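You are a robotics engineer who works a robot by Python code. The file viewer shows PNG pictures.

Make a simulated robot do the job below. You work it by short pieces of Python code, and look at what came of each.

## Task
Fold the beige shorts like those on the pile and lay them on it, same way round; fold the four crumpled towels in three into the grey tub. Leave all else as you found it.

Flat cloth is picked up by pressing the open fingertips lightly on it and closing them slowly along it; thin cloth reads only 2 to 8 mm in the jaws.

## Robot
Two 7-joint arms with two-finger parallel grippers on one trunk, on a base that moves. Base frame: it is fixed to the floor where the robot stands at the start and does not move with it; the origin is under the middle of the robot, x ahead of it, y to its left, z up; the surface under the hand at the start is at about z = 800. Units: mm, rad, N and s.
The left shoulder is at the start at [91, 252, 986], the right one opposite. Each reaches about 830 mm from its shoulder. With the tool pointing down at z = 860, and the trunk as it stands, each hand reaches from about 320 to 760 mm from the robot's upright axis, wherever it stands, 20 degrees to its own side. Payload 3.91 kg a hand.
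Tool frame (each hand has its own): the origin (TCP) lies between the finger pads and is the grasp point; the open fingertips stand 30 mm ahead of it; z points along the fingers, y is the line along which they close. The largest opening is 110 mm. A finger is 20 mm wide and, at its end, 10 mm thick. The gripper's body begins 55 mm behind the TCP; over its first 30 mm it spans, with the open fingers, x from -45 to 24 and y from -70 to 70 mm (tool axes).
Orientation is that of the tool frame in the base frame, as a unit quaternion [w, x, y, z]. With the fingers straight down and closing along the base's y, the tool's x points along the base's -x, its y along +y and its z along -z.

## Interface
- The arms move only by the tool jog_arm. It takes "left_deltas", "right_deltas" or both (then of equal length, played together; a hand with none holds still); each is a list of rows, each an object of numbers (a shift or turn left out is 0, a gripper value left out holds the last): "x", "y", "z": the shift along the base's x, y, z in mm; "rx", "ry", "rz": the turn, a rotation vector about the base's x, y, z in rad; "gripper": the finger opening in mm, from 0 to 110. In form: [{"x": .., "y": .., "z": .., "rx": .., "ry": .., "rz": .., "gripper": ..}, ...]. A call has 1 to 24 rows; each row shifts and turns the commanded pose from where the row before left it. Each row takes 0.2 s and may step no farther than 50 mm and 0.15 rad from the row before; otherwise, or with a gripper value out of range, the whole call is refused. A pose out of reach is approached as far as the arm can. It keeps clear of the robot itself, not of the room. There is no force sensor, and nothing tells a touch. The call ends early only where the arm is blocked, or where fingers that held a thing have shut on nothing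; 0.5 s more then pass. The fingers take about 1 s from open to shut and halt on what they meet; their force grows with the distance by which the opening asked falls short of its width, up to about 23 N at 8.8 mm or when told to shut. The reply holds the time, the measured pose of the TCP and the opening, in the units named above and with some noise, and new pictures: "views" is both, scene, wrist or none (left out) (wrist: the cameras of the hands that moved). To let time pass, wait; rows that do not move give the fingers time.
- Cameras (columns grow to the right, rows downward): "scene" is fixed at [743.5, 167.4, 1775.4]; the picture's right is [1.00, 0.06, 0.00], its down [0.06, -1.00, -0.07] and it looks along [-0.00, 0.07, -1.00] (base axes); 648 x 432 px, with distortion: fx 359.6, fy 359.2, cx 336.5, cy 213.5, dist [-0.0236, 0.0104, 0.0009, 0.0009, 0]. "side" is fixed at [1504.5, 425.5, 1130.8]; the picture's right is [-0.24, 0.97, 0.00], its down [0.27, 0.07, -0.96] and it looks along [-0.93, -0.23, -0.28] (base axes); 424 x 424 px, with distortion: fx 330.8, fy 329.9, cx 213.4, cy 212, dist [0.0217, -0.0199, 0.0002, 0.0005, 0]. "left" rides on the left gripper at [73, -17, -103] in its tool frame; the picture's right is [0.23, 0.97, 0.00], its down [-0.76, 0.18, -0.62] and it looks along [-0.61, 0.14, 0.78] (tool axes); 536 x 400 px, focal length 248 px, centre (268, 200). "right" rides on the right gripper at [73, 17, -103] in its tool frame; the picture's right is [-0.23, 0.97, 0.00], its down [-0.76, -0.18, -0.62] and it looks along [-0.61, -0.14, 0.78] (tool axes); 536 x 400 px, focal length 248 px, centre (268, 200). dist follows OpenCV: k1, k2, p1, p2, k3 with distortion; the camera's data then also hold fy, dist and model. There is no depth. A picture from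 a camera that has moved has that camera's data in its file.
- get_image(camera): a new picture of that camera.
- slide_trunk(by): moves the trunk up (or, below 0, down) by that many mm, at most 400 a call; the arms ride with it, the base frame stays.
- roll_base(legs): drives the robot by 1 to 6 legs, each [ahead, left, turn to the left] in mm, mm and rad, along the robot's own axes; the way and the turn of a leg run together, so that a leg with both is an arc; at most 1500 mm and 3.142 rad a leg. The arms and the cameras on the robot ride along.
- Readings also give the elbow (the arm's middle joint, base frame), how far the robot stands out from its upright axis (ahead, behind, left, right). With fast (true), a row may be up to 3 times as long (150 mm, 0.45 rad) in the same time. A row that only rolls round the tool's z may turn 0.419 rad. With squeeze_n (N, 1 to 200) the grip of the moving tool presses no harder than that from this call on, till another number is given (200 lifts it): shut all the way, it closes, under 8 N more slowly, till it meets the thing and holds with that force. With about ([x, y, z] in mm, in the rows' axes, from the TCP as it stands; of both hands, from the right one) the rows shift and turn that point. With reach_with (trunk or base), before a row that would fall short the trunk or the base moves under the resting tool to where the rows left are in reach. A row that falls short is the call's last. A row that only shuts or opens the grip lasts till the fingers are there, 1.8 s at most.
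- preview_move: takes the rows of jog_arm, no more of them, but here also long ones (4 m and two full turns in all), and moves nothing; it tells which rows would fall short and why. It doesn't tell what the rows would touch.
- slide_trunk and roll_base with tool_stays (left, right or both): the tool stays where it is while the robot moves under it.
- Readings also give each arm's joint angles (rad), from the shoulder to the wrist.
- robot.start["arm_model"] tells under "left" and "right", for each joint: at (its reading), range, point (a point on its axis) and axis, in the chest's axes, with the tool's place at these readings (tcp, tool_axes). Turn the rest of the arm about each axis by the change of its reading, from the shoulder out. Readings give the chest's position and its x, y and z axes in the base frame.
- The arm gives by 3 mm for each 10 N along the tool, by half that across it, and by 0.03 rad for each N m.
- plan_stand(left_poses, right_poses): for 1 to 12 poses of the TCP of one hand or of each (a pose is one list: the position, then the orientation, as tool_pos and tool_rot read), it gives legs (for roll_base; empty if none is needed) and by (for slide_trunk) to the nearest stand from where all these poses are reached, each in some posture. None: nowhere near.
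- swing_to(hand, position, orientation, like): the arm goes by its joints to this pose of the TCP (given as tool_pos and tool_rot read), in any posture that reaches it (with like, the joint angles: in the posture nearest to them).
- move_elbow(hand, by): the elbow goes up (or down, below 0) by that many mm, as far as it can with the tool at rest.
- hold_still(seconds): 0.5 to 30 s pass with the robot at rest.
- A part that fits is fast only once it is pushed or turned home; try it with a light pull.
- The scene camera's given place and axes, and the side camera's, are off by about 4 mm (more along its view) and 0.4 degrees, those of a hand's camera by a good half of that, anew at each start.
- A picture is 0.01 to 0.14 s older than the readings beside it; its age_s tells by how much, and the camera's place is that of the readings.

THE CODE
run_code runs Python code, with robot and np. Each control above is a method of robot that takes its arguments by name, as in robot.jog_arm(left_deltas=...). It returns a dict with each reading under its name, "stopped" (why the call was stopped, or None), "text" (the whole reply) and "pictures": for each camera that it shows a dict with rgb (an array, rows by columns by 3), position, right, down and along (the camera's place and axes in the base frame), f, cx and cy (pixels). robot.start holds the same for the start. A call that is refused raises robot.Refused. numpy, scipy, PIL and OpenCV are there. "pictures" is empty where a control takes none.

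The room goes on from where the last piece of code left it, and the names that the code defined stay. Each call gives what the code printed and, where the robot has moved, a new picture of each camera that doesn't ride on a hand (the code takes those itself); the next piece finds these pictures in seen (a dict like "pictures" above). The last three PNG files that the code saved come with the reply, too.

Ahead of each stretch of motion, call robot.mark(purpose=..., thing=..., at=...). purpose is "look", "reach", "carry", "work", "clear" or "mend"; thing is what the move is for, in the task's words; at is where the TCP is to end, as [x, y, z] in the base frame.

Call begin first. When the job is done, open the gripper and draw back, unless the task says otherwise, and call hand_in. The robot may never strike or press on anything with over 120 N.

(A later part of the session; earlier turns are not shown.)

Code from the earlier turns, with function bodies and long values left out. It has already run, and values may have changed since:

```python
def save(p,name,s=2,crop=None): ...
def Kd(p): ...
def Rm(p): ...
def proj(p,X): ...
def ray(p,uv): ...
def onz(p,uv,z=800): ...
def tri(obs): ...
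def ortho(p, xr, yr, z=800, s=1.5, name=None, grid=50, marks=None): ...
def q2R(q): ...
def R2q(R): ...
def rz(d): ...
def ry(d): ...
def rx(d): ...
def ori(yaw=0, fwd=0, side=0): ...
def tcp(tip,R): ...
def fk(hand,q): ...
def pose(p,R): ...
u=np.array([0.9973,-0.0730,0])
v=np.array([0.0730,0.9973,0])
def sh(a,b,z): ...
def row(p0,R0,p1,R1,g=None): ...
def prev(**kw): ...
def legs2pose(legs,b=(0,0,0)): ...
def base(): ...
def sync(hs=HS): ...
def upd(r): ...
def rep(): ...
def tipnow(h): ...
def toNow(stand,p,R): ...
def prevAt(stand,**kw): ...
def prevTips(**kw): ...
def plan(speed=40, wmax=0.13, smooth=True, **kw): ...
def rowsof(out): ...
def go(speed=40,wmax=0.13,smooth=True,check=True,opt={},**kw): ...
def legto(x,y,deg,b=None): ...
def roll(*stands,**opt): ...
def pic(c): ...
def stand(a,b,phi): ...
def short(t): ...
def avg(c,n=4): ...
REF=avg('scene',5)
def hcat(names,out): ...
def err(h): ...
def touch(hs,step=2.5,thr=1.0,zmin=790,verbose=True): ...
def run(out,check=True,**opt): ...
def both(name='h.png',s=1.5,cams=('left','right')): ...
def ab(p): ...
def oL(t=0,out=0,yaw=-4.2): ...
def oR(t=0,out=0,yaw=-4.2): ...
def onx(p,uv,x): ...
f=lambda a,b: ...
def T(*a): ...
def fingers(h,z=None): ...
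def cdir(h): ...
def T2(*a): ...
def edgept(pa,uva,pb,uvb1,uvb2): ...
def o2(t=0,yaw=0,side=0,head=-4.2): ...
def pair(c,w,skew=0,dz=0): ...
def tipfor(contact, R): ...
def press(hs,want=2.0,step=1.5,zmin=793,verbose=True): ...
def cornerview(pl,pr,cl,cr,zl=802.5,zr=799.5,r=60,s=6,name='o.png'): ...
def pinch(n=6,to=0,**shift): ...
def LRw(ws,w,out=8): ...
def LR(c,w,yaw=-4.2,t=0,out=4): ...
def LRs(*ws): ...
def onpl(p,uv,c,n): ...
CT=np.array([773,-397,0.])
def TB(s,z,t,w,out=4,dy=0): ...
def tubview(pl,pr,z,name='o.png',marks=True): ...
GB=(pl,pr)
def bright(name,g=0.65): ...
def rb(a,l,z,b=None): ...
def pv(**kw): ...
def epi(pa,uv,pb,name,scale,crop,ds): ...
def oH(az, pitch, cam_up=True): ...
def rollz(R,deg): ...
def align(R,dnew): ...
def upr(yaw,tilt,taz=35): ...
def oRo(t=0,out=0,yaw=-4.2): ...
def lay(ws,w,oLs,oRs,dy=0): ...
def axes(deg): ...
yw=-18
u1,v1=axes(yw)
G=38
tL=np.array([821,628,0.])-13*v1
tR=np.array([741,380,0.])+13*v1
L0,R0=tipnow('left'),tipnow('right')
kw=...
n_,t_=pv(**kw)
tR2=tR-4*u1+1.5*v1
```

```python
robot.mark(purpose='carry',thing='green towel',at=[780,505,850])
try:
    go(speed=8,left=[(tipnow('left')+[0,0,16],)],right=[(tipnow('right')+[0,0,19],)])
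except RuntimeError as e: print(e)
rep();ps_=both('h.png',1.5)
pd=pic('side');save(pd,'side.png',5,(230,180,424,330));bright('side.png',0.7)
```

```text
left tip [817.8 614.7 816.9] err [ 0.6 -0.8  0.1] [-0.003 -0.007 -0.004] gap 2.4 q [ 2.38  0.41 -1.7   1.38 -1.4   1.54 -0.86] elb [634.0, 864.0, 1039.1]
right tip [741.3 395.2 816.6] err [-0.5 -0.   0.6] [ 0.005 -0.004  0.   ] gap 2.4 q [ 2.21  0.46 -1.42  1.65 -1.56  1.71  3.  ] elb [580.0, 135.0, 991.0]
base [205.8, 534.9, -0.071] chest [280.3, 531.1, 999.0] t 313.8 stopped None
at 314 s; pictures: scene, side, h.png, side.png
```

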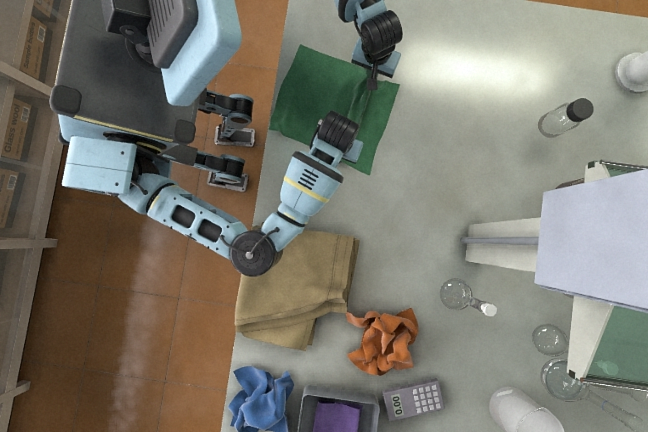

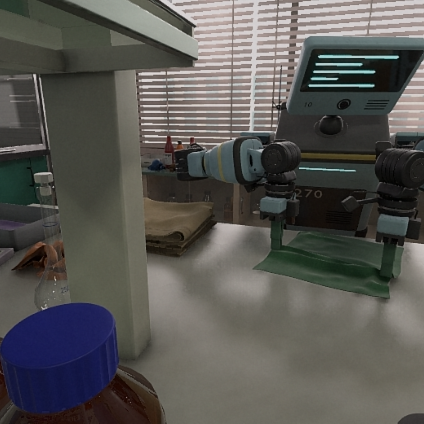

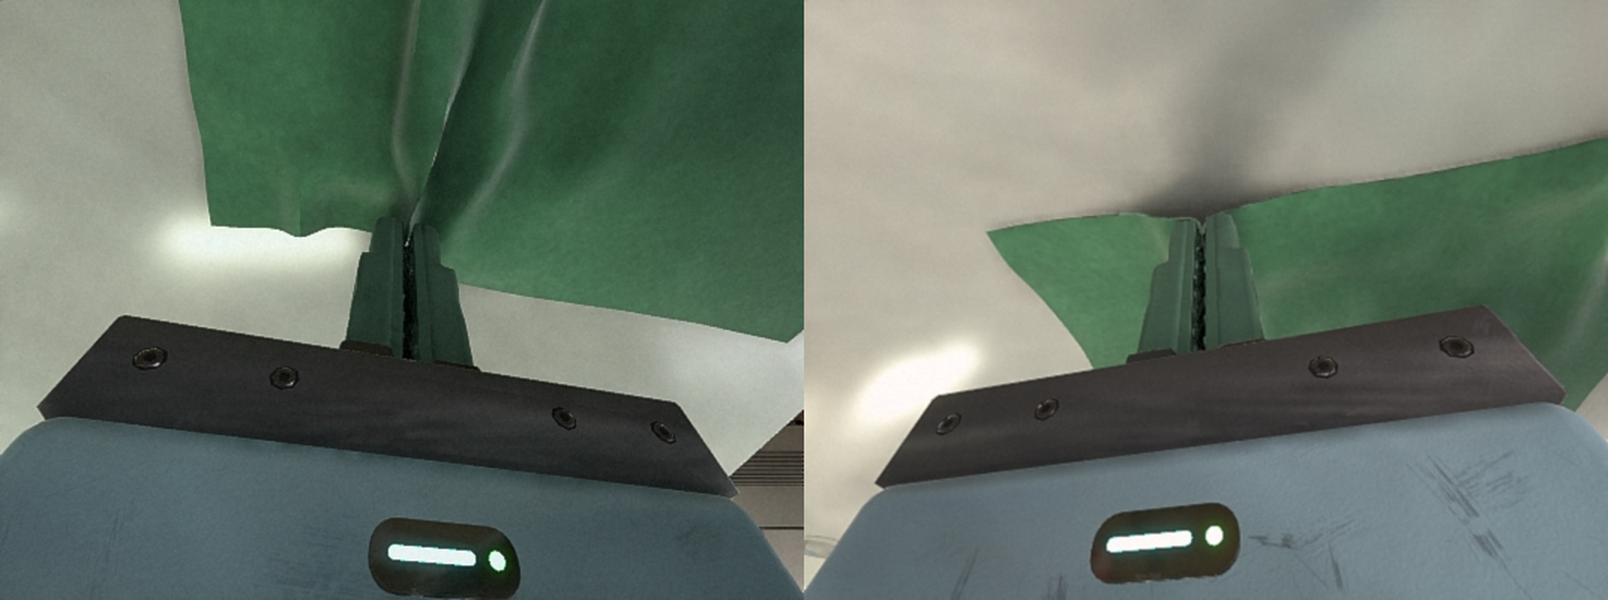

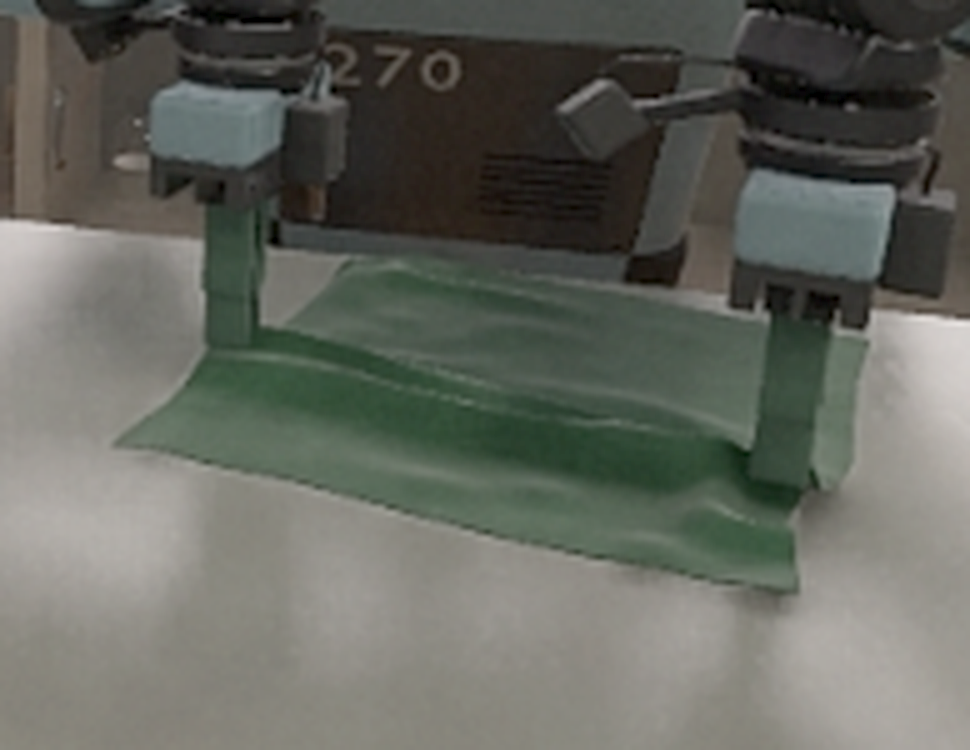

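```python
W0=np.linalg.norm((tipnow('left')-tipnow('right'))[:2])+1;print(W0)
FLIP={'left':False,'right':True}
def LR(c,w,yaw=-4.2,t=0,out=4):
    a=np.radians(yaw);v_=np.array([-np.sin(a),np.cos(a),0]);c=np.array(c,float)
    return (c+v_*w/2,rollz(oL(t,out,yaw),180*FLIP['left'])),(c-v_*w/2,rollz(oR(t,out,yaw),180*FLIP['right']))
c0=(tipnow('left')+tipnow('right'))/2
robot.mark(purpose='carry',thing='green towel',at=[785,497,1155])
kw=dict(speed=[24,36,36],**LRs(([c0[0]-2,c0[1],890],W0,-16,0,2),([772,502,1010],W0,-9,5,4),([782,497,1130],W0,-4.2,15,6)))
n_,t_=pv(**kw);print(n_,t_)
if 'every row' in t_:
    go(**kw);rep()
    pd=avg('side',2);save(pd,'side.png',5,(240,80,424,260));bright('side.png',0.7);ps_=both('h.png',1.5)
```

```text
234.10888184724615
10 every row is in reach
left tip [ 791.2  613.  1129.3] err [ 0.6 -0.6 -0.7] [-0.002 -0.001 -0.003] gap 2.4 q [ 2.86  0.36 -1.5   1.16 -1.24  1.82 -0.7 ] elb [575.2, 852.1, 1183.0]
right tip [ 773.8  380.  1130.4] err [ 0.4 -0.2  0.4] [-0.     0.002 -0.003] gap 2.4 q [ 2.8   0.34 -1.38  1.15 -1.32  1.88  2.48] elb [538.0, 176.0, 1170.8]
base [205.8, 534.9, -0.071] chest [280.9, 531.2, 998.3] t 316.4 stopped None
at 317 s; pictures: scene, side, side.png, h.png
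```

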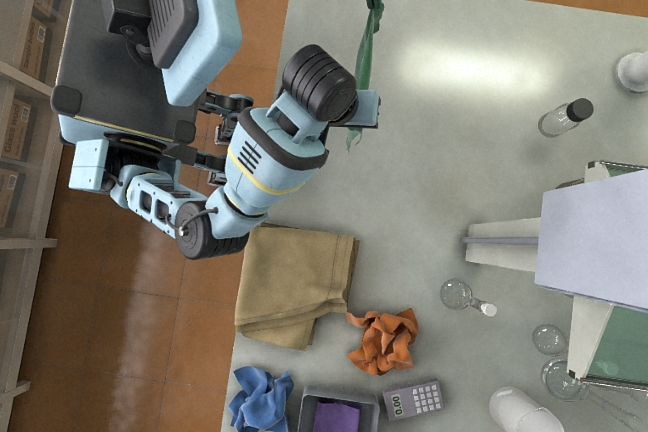

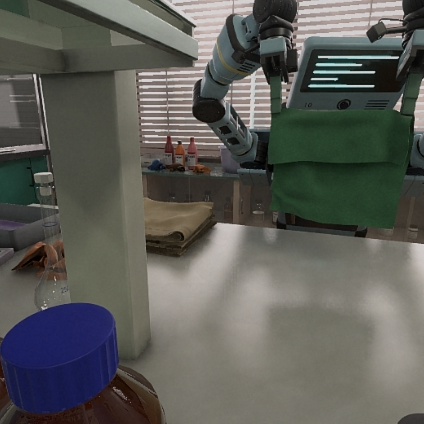

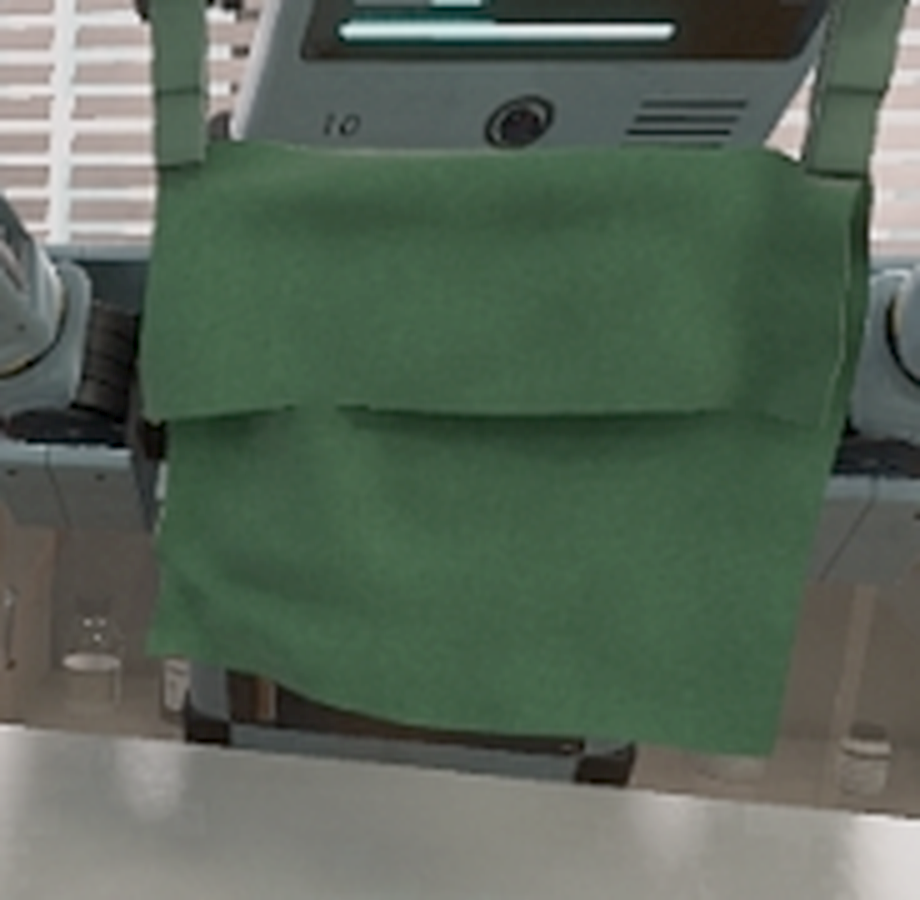

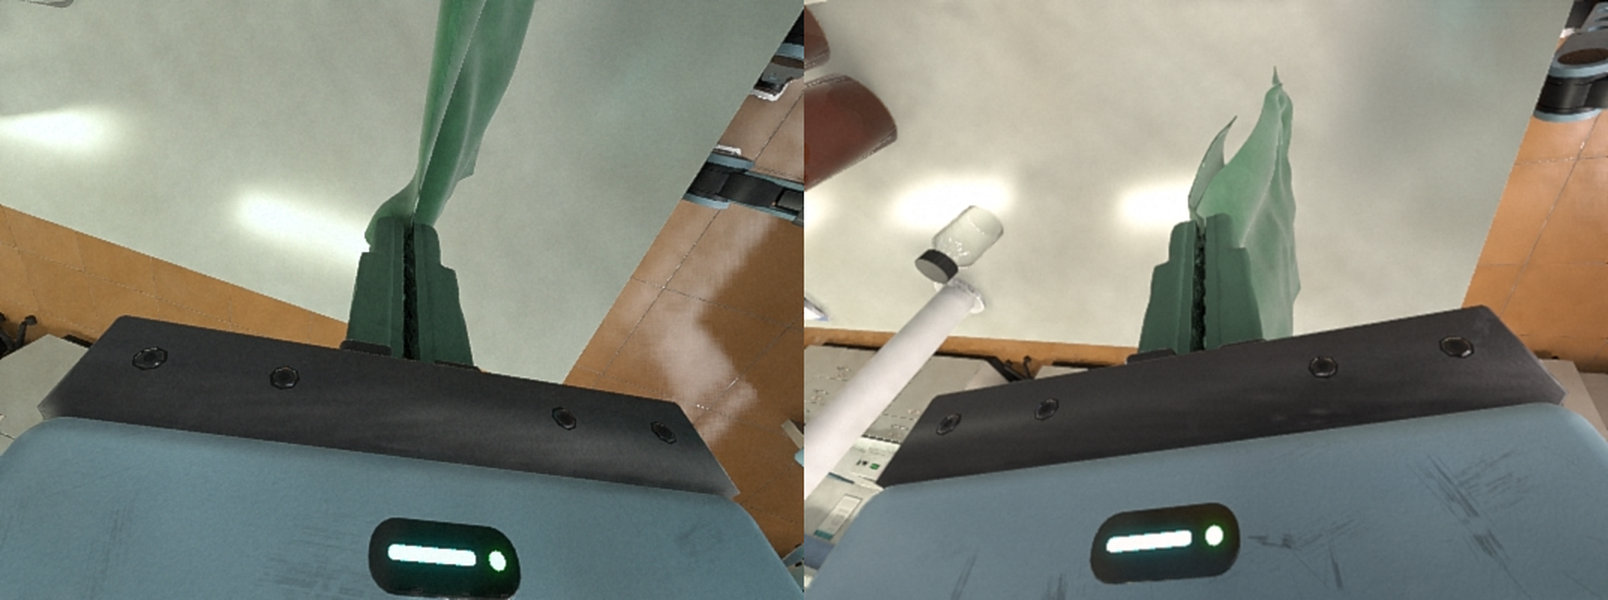

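```python
cc=(tipnow('left')+tipnow('right'))/2
for nm,uv in [('Rtip',(180,163)),('Ltip',(835,175)),('topM',(480,152)),('AR',(145,421)),('AM',(500,415)),('AL',(822,428)),('CR',(147,655)),('CM',(450,728)),('CL',(772,757))]:
    print(nm,np.round(onpl(pd,np.array(uv)/5+[240,80],cc,u),1))
robot.mark(purpose='carry',thing='green towel',at=[800,-385,1160])
TS=(220,-345,-4.2)
r=roll(TS)
rep();ps_=both('h.png',1.5);pl,pr=ps_['left'],ps_['right']
ortho(pl,(640,920),(-400,-180),862,3,'o1.png',20);ortho(pr,(640,920),(-600,-360),862,3,'o2.png',20);hcat(['o1.png','o2.png'],'o.png')
```

```text
Rtip [ 773.3  378.7 1138.9]
Ltip [ 791.   620.2 1133.2]
topM [ 781.9  495.4 1142.4]
AR [ 772.7  369.4 1031. ]
AM [ 783.2  513.2 1039.4]
AL [ 791.7  629.3 1039.1]
CR [773.1 375.3 925. ]
CM [782.7 506.6 903.7]
CL [791.8 630.4 904.1]
left tip [ 806.7 -265.3 1130.2] err [0. 0. 0.] [0. 0. 0.] gap 2.4 q [ 2.86  0.36 -1.5   1.16 -1.24  1.82 -0.7 ] elb [590.1, -28.0, 1183.1]
right tip [ 790.6 -498.4 1130.1] err [0. 0. 0.] [0. 0. 0.] gap 2.4 q [ 2.8   0.34 -1.38  1.16 -1.32  1.88  2.48] elb [556.2, -704.0, 1171.0]
base [214.2, -347.0, -0.069] chest [296.9, -350.1, 998.6] t 325.4 stopped None
at 326 s; pictures: scene, side, h.png, o.png
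```

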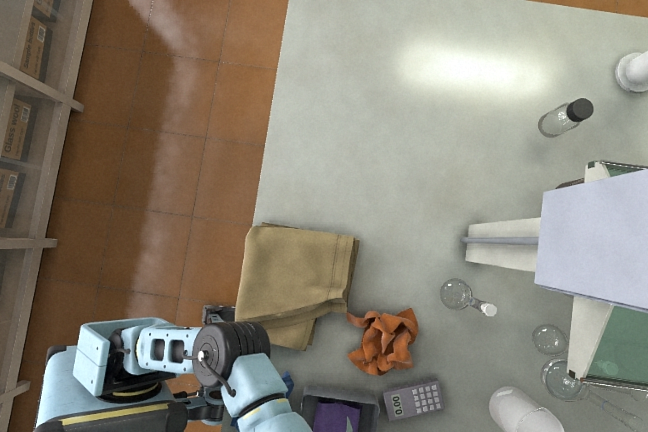

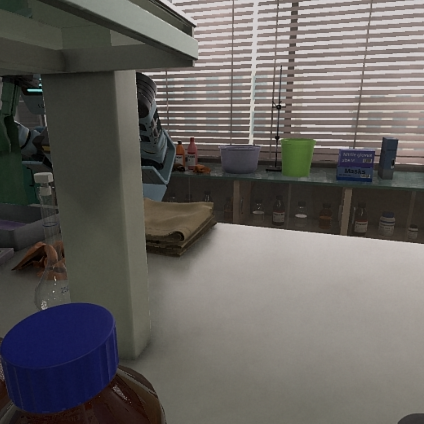

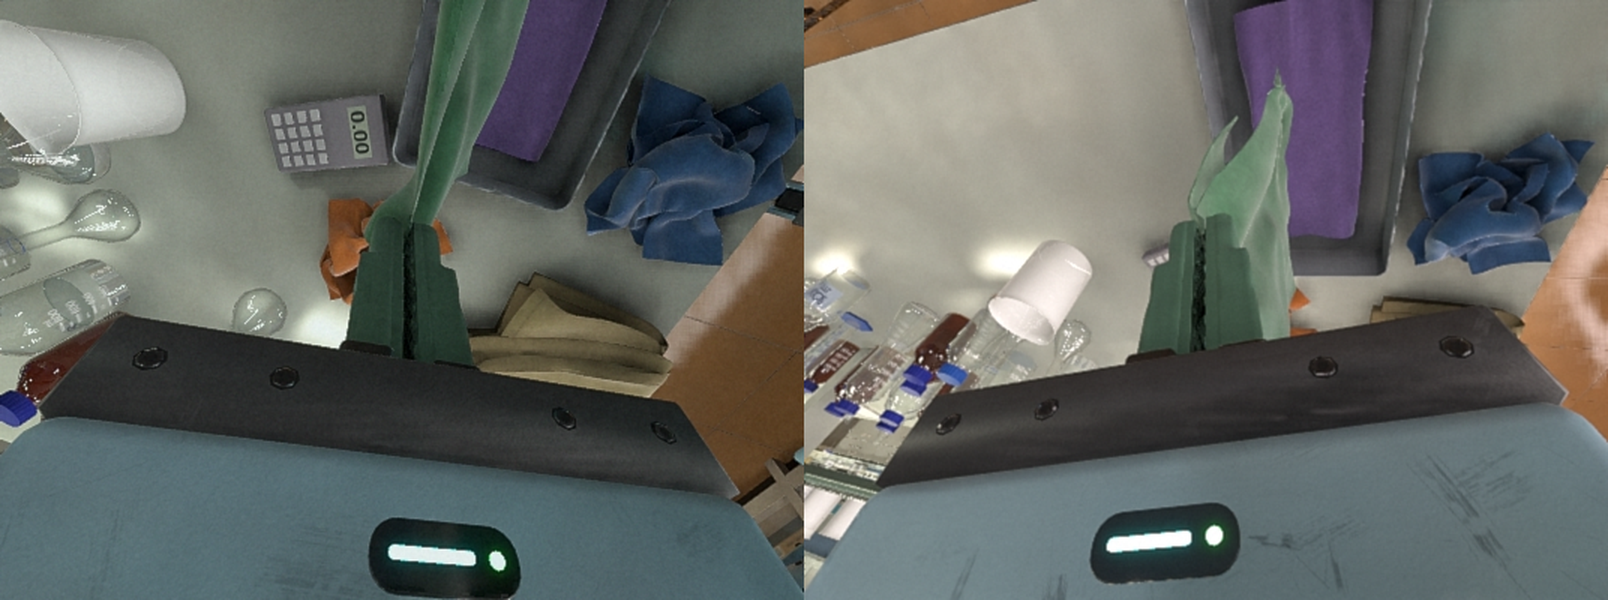

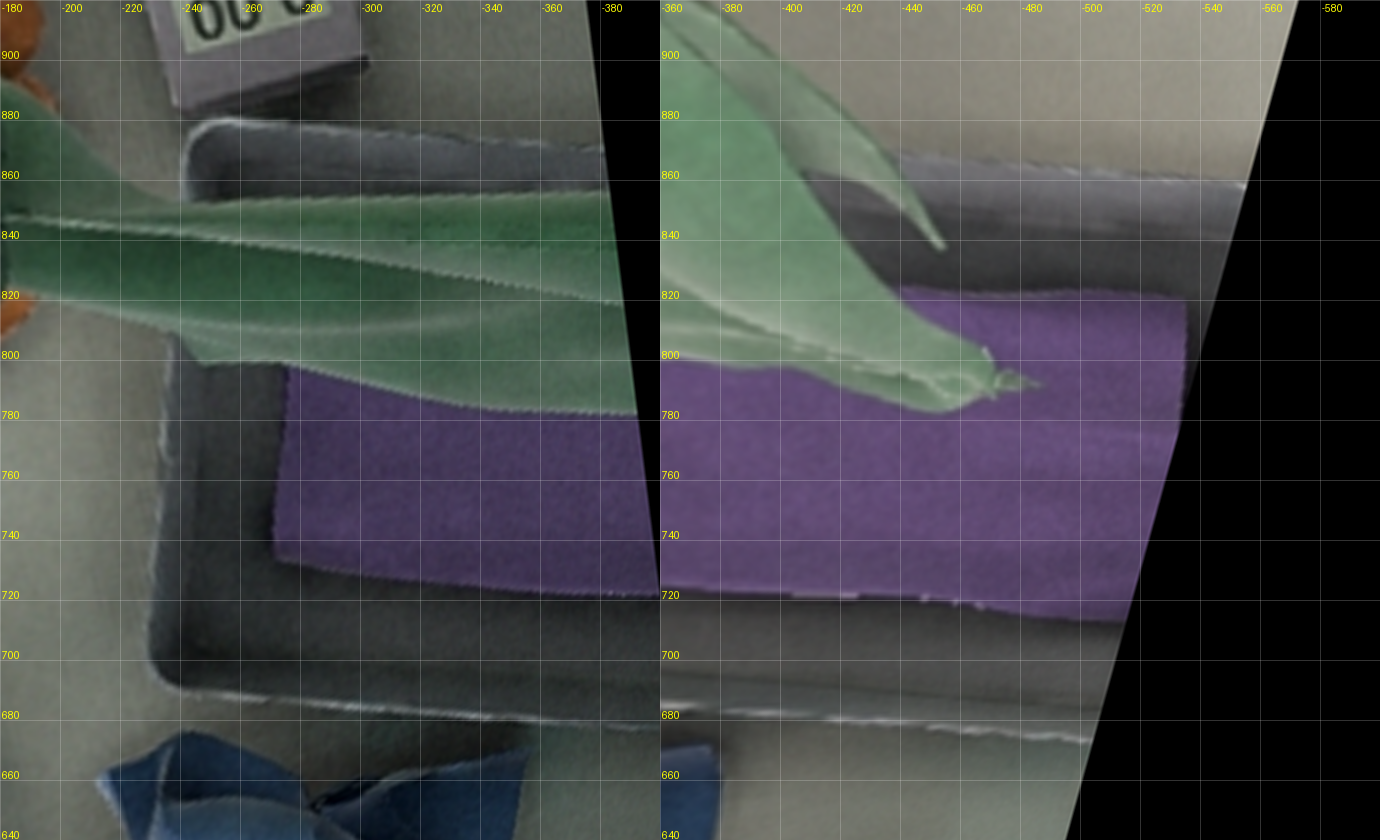

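```python
robot.mark(purpose='work',thing='green towel',at=list(CT+u*-66+[0,0,960]))
kw=dict(speed=[24,14,14,16],**LRs(TB(61,1066,6,W0),TB(57,1042,4,W0),TB(31,1019,2,W0),TB(-66,929,0,W0)))
n_,t_=pv(**kw);print(n_,t_)
if 'every row' in t_:
    go(**kw);rep();ps_=both('h.png',1.5);bright('h.png',0.8);tubview(ps_['left'],ps_['right'],816);bright('o.png',0.8)
```

```text
16 every row is in reach
left tip [ 714.9 -275.6  928.9] err [-1.  -0.  -0.1] [-0.004 -0.005  0.004] gap 2.4 q [ 2.59  0.55 -1.56  1.79 -1.19  1.63 -0.3 ] elb [617.1, 29.0, 1098.1]
right tip [ 697.4 -508.9  928.9] err [-1.3 -0.1 -0.1] [ 0.002 -0.002 -0.   ] gap 2.4 q [ 2.49  0.62 -1.43  1.83 -1.25  1.73  2.84] elb [560.0, -789.9, 1069.0]
base [214.2, -347.1, -0.069] chest [296.8, -350.2, 998.1] t 329.3 stopped None
at 329 s; pictures: scene, side, h.png, o.png
```

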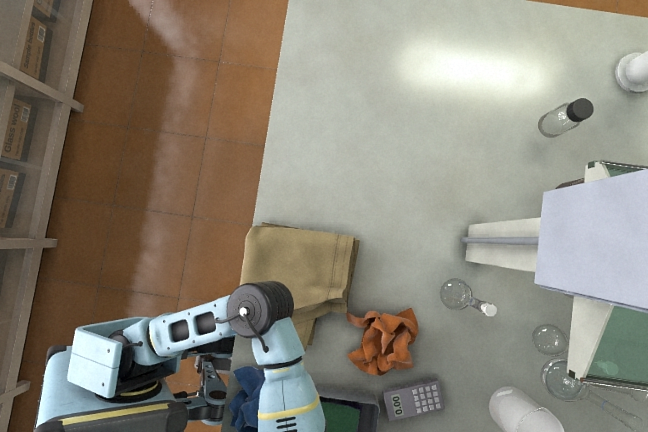

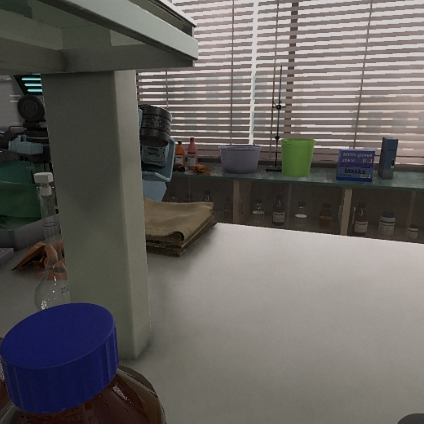

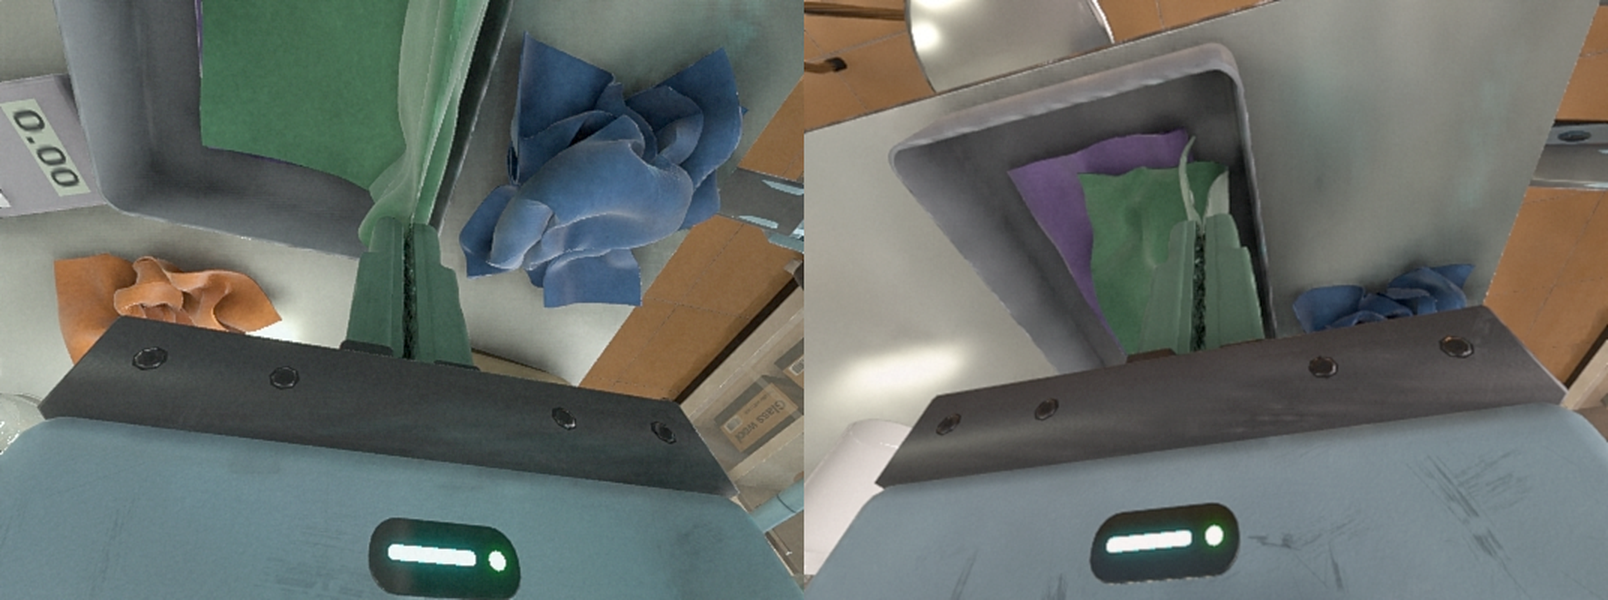

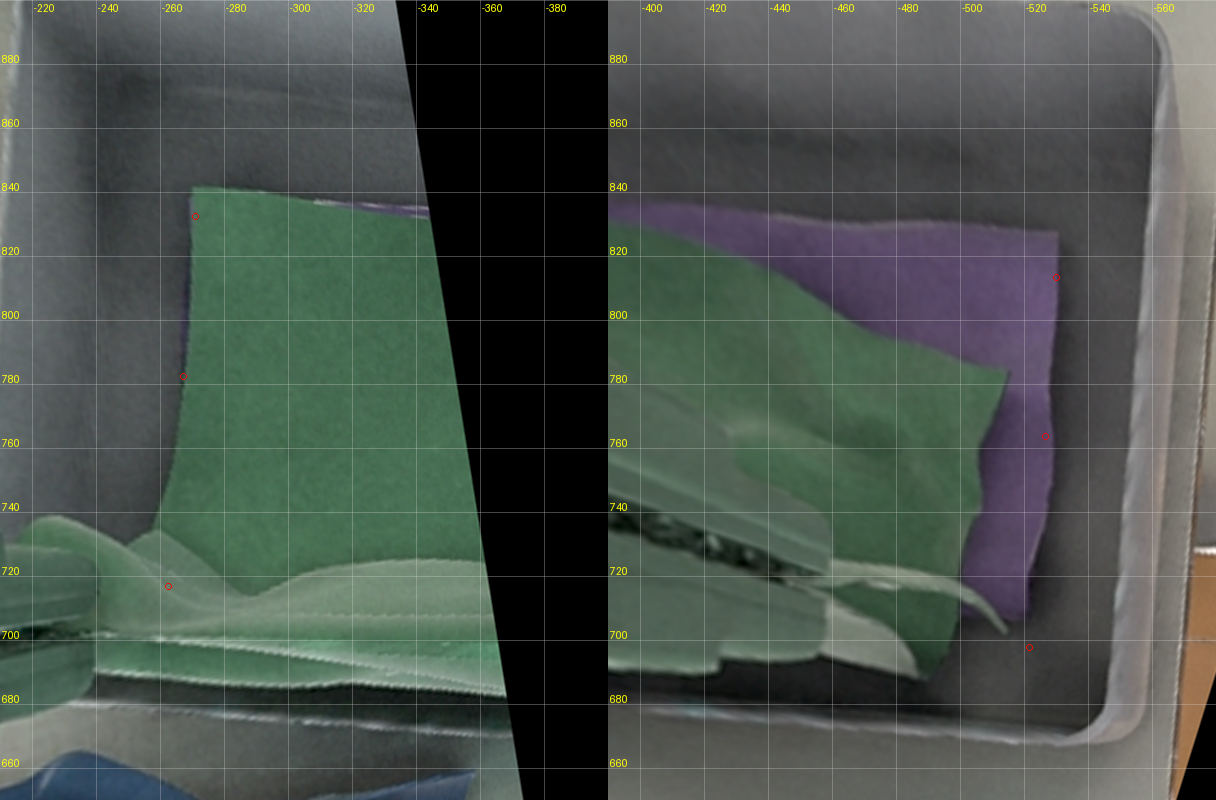

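```python
def TBs(s,z,t,w,sk=0,out=4): 
    return (CT+u*s+[0,0,z],w,-4.2-np.degrees(sk/w),t,out)
robot.mark(purpose='work',thing='green towel',at=list(CT+u*48+[0,0,860]))
kw=dict(speed=14,**LRs(TBs(-28,907,-6,W0,3),TBs(15,866,-14,W0,8),TBs(39,832,-20,W0,12)))
go(**kw);rep();ps_=both('h.png',1.5);bright('h.png',0.8);tubview(ps_['left'],ps_['right'],822);bright('o.png',0.8)
```

```text
left tip [ 826.  -284.2  831.2] err [-0.4 -0.6 -0.8] [0.003 0.001 0.001] gap 2.4 q [ 2.34  0.19 -1.66  0.9  -1.16  1.83 -0.88] elb [661.0, -87.0, 1026.0]
right tip [ 796.2 -516.4  831.2] err [-1.  -0.5 -0.8] [0.004 0.002 0.003] gap 2.4 q [ 2.28  0.35 -1.53  1.09 -1.23  1.84  2.44] elb [612.0, -709.8, 1010.0]
base [214.2, -347.1, -0.069] chest [296.6, -350.2, 998.6] t 332.3 stopped None
at 332 s; pictures: scene, side, h.png, o.png
```

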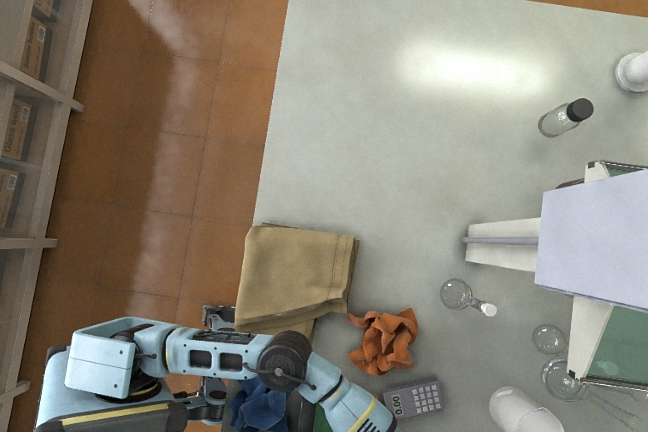

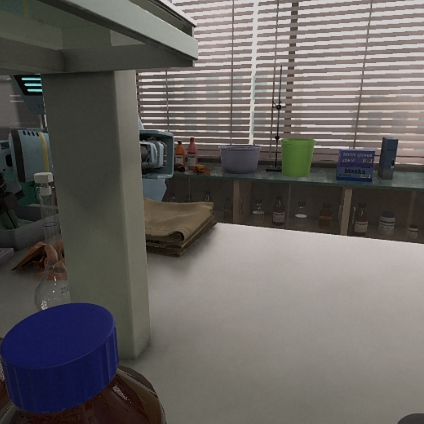

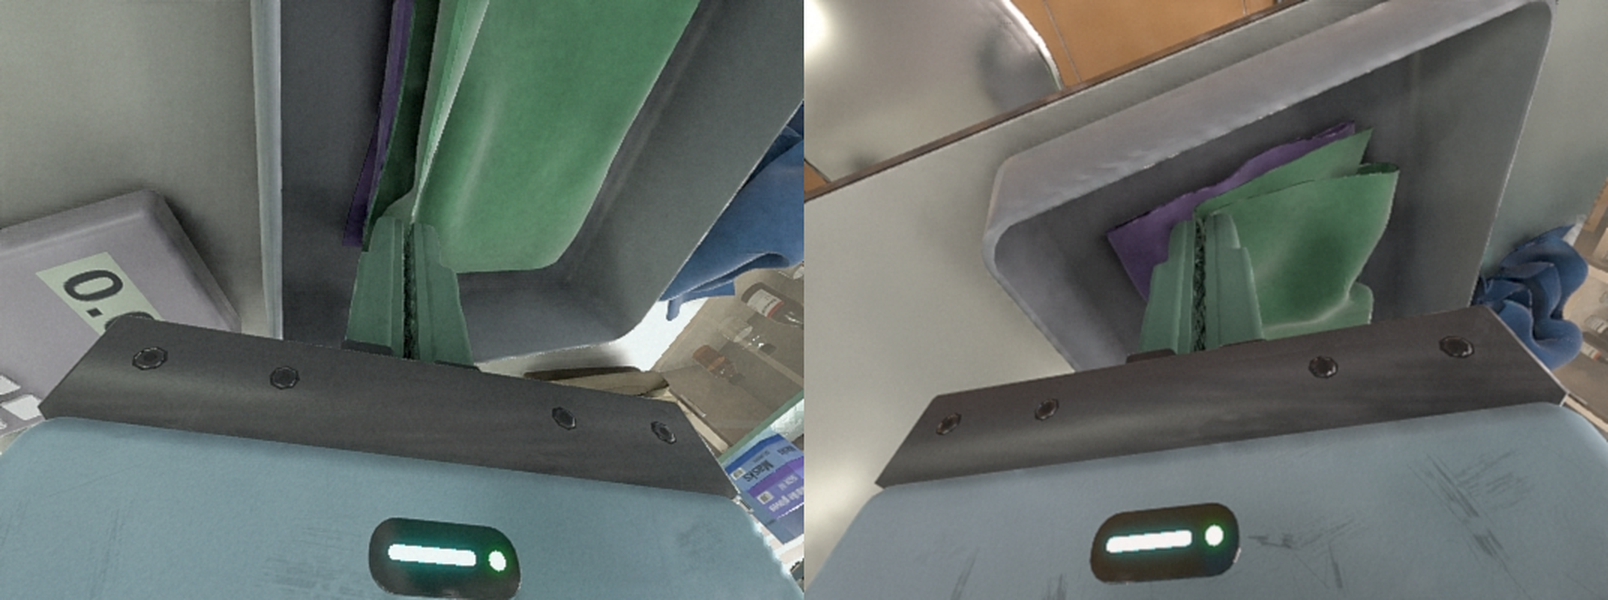

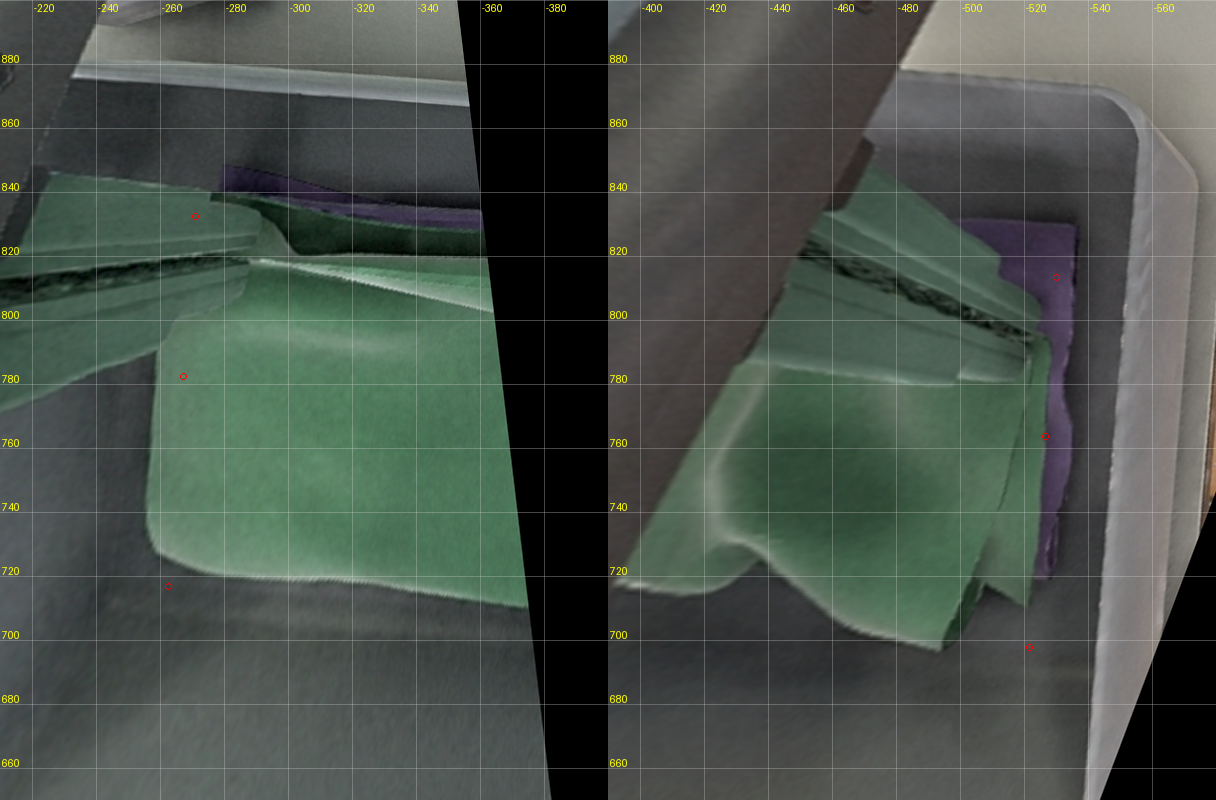

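```python
def O(h,t,out,yaw=-4.2): return rollz((oL if h=='left' else oR)(t,out,yaw),180*FLIP[h])
go(speed=8,left=[(tipnow('left')+u*3+[0,0,-3],O('left',-18,4,-7))],right=[(tipnow('right')+u*6-v*2+[0,0,-3],O('right',-18,4,-7))])
robot.mark(purpose='clear',thing='green towel',at=list(CT+u*20+[0,0,960]))
go(speed=[2,10,25],left=[(tipnow('left')+u*2+[0,0,3],O('left',-15,4,-6),22),(tipnow('left')+u*9+[0,0,26],O('left',-8,4),22),(tipnow('left')+u*-35+v*-10+[0,0,110],O('left',0,4),30)],
   right=[(tipnow('right')+u*2+[0,0,3],O('right',-15,4,-6),22),(tipnow('right')+u*10+[0,0,26],O('right',-8,4),22),(tipnow('right')+u*-25+v*10+[0,0,110],O('right',0,4),30)])
rep()
ps_=both('h.png',1.5);bright('h.png',0.8);tubview(ps_['left'],ps_['right'],824);bright('o.png',0.8)
```

```text
left tip [ 793.4 -291.4  939. ] err [-0.4  0.  -0. ] [-0.004 -0.002  0.004] gap 29.6 q [ 2.58  0.4  -1.61  1.42 -1.22  1.66 -0.53] elb [633.0, -18.8, 1101.1]
right tip [ 778.4 -507.3  938.8] err [-0.6 -0.8 -0.2] [ 0.005 -0.002 -0.002] gap 30.4 q [ 2.49  0.48 -1.47  1.46 -1.3   1.76  2.61] elb [583.3, -749.1, 1074.9]
base [214.2, -347.1, -0.069] chest [296.8, -350.3, 999.1] t 335.3 stopped None
at 335 s; pictures: scene, side, h.png, o.png
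```

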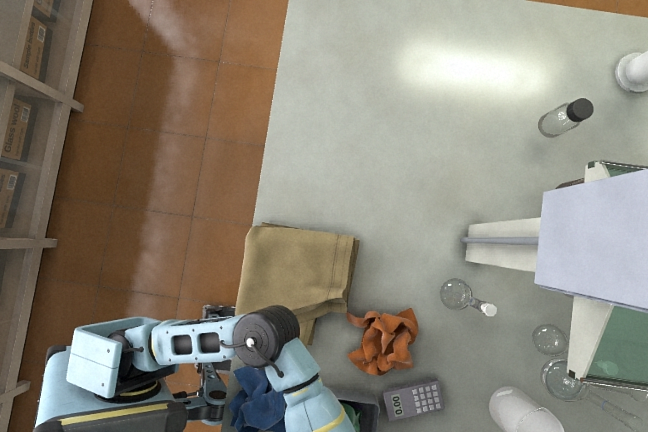

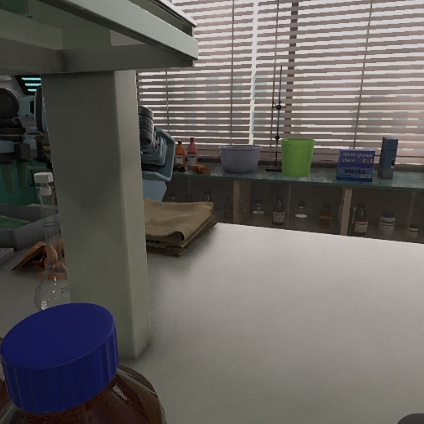

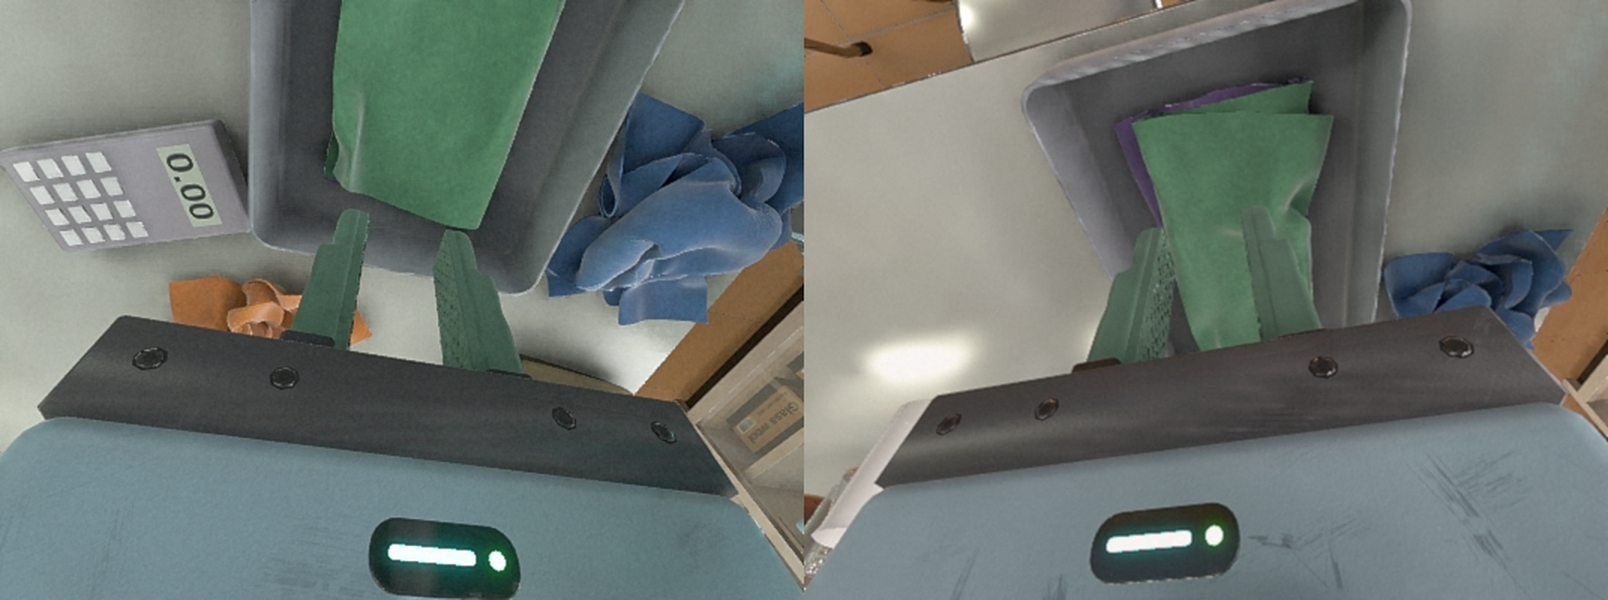

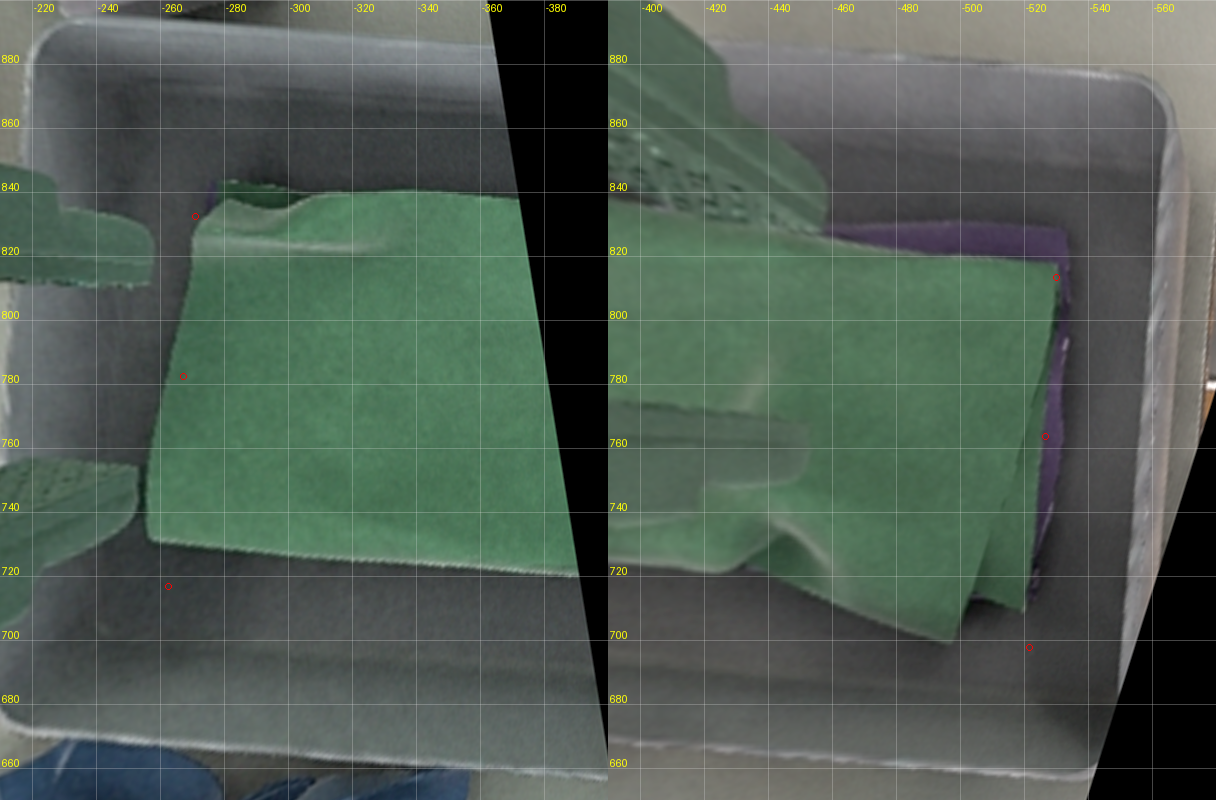

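```python
pl,pr=avg('left',4),avg('right',4);PB=(pl,pr)
save(pl,'a.png',5,(350,45,536,230));bright('a.png',0.6)
save(pr,'b.png',7,(375,135,525,245));bright('b.png',0.6)
save(GB[0],'c.png',4.5,(295,10,525,225));bright('c.png',0.6)
print(pl['position'],pr['position'])
```

```text
[ 805.7 -356.8 1077.2] [ 754.6 -589.4 1065.3]
at 335 s; pictures: a.png, b.png, c.png
```

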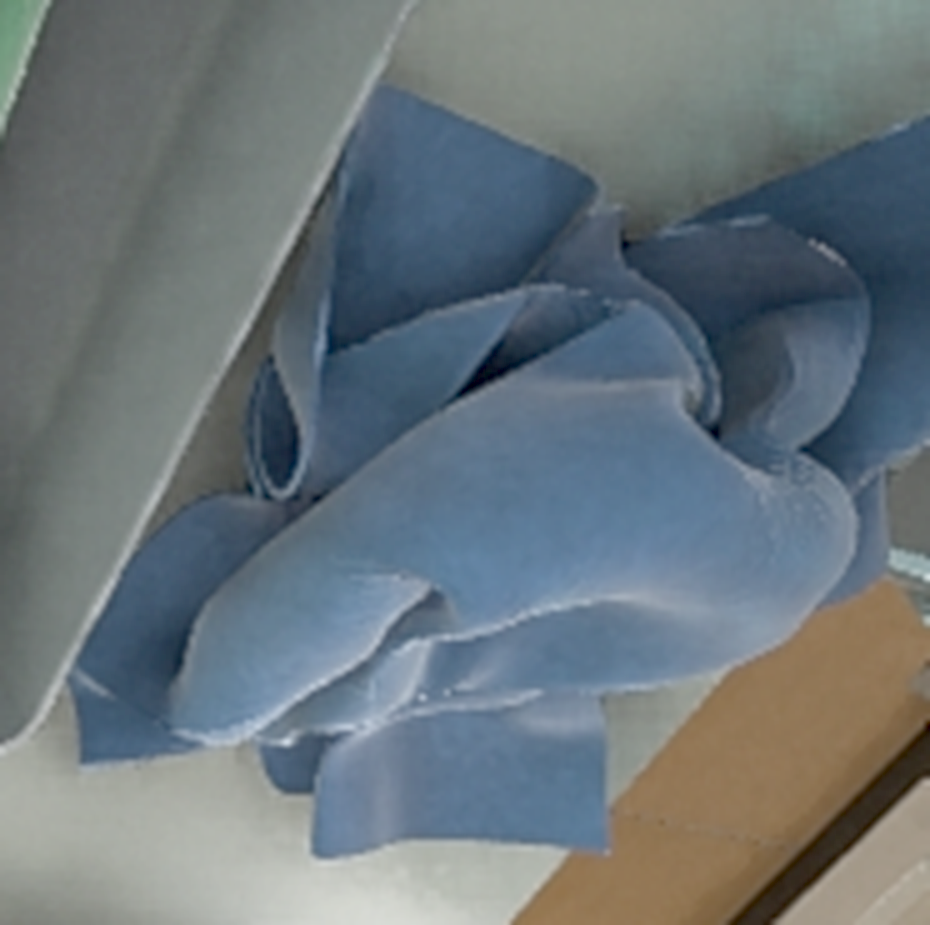

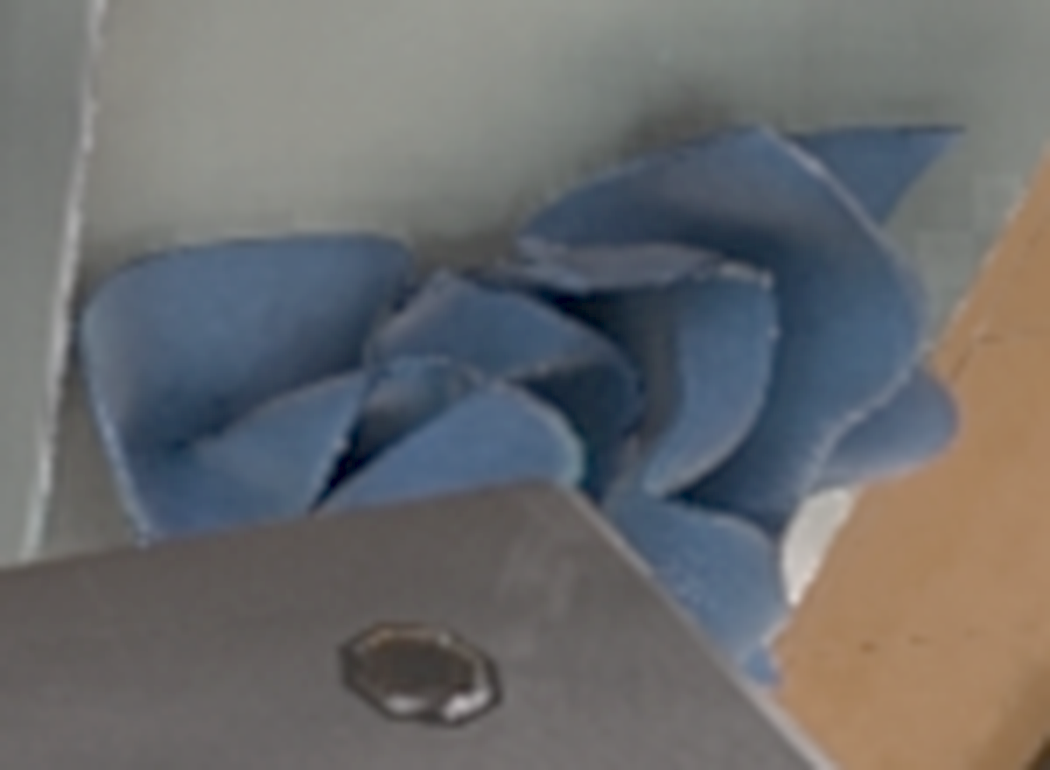

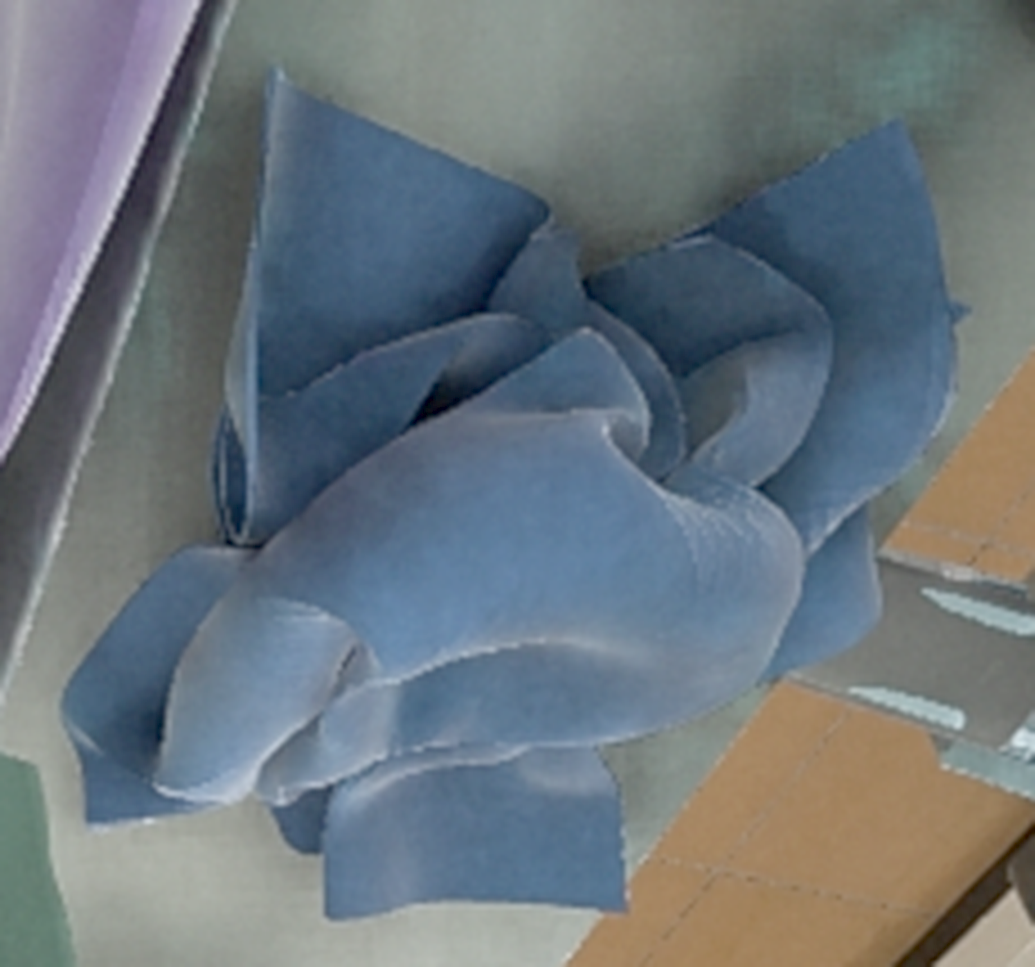

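```python
S0=robot.start['pictures']['right']
save(S0,'a.png',5.5,(45,120,235,260));bright('a.png',0.75)
ortho(pr,(470,690),(-400,-240),801,4,'o1.png',20);ortho(S0,(470,690),(-400,-160),801,4,'o2.png',20);hcat(['o1.png','o2.png'],'b.png');bright('b.png',0.7)
ortho(REF,(470,690),(-320,-160),801,4,'o1.png',20);ortho(GB[0],(470,690),(-400,-160),801,4,'o2.png',20);hcat(['o1.png','o2.png'],'c.png');bright('c.png',0.7)
```

```text
at 335 s; pictures: a.png, b.png, c.png
```

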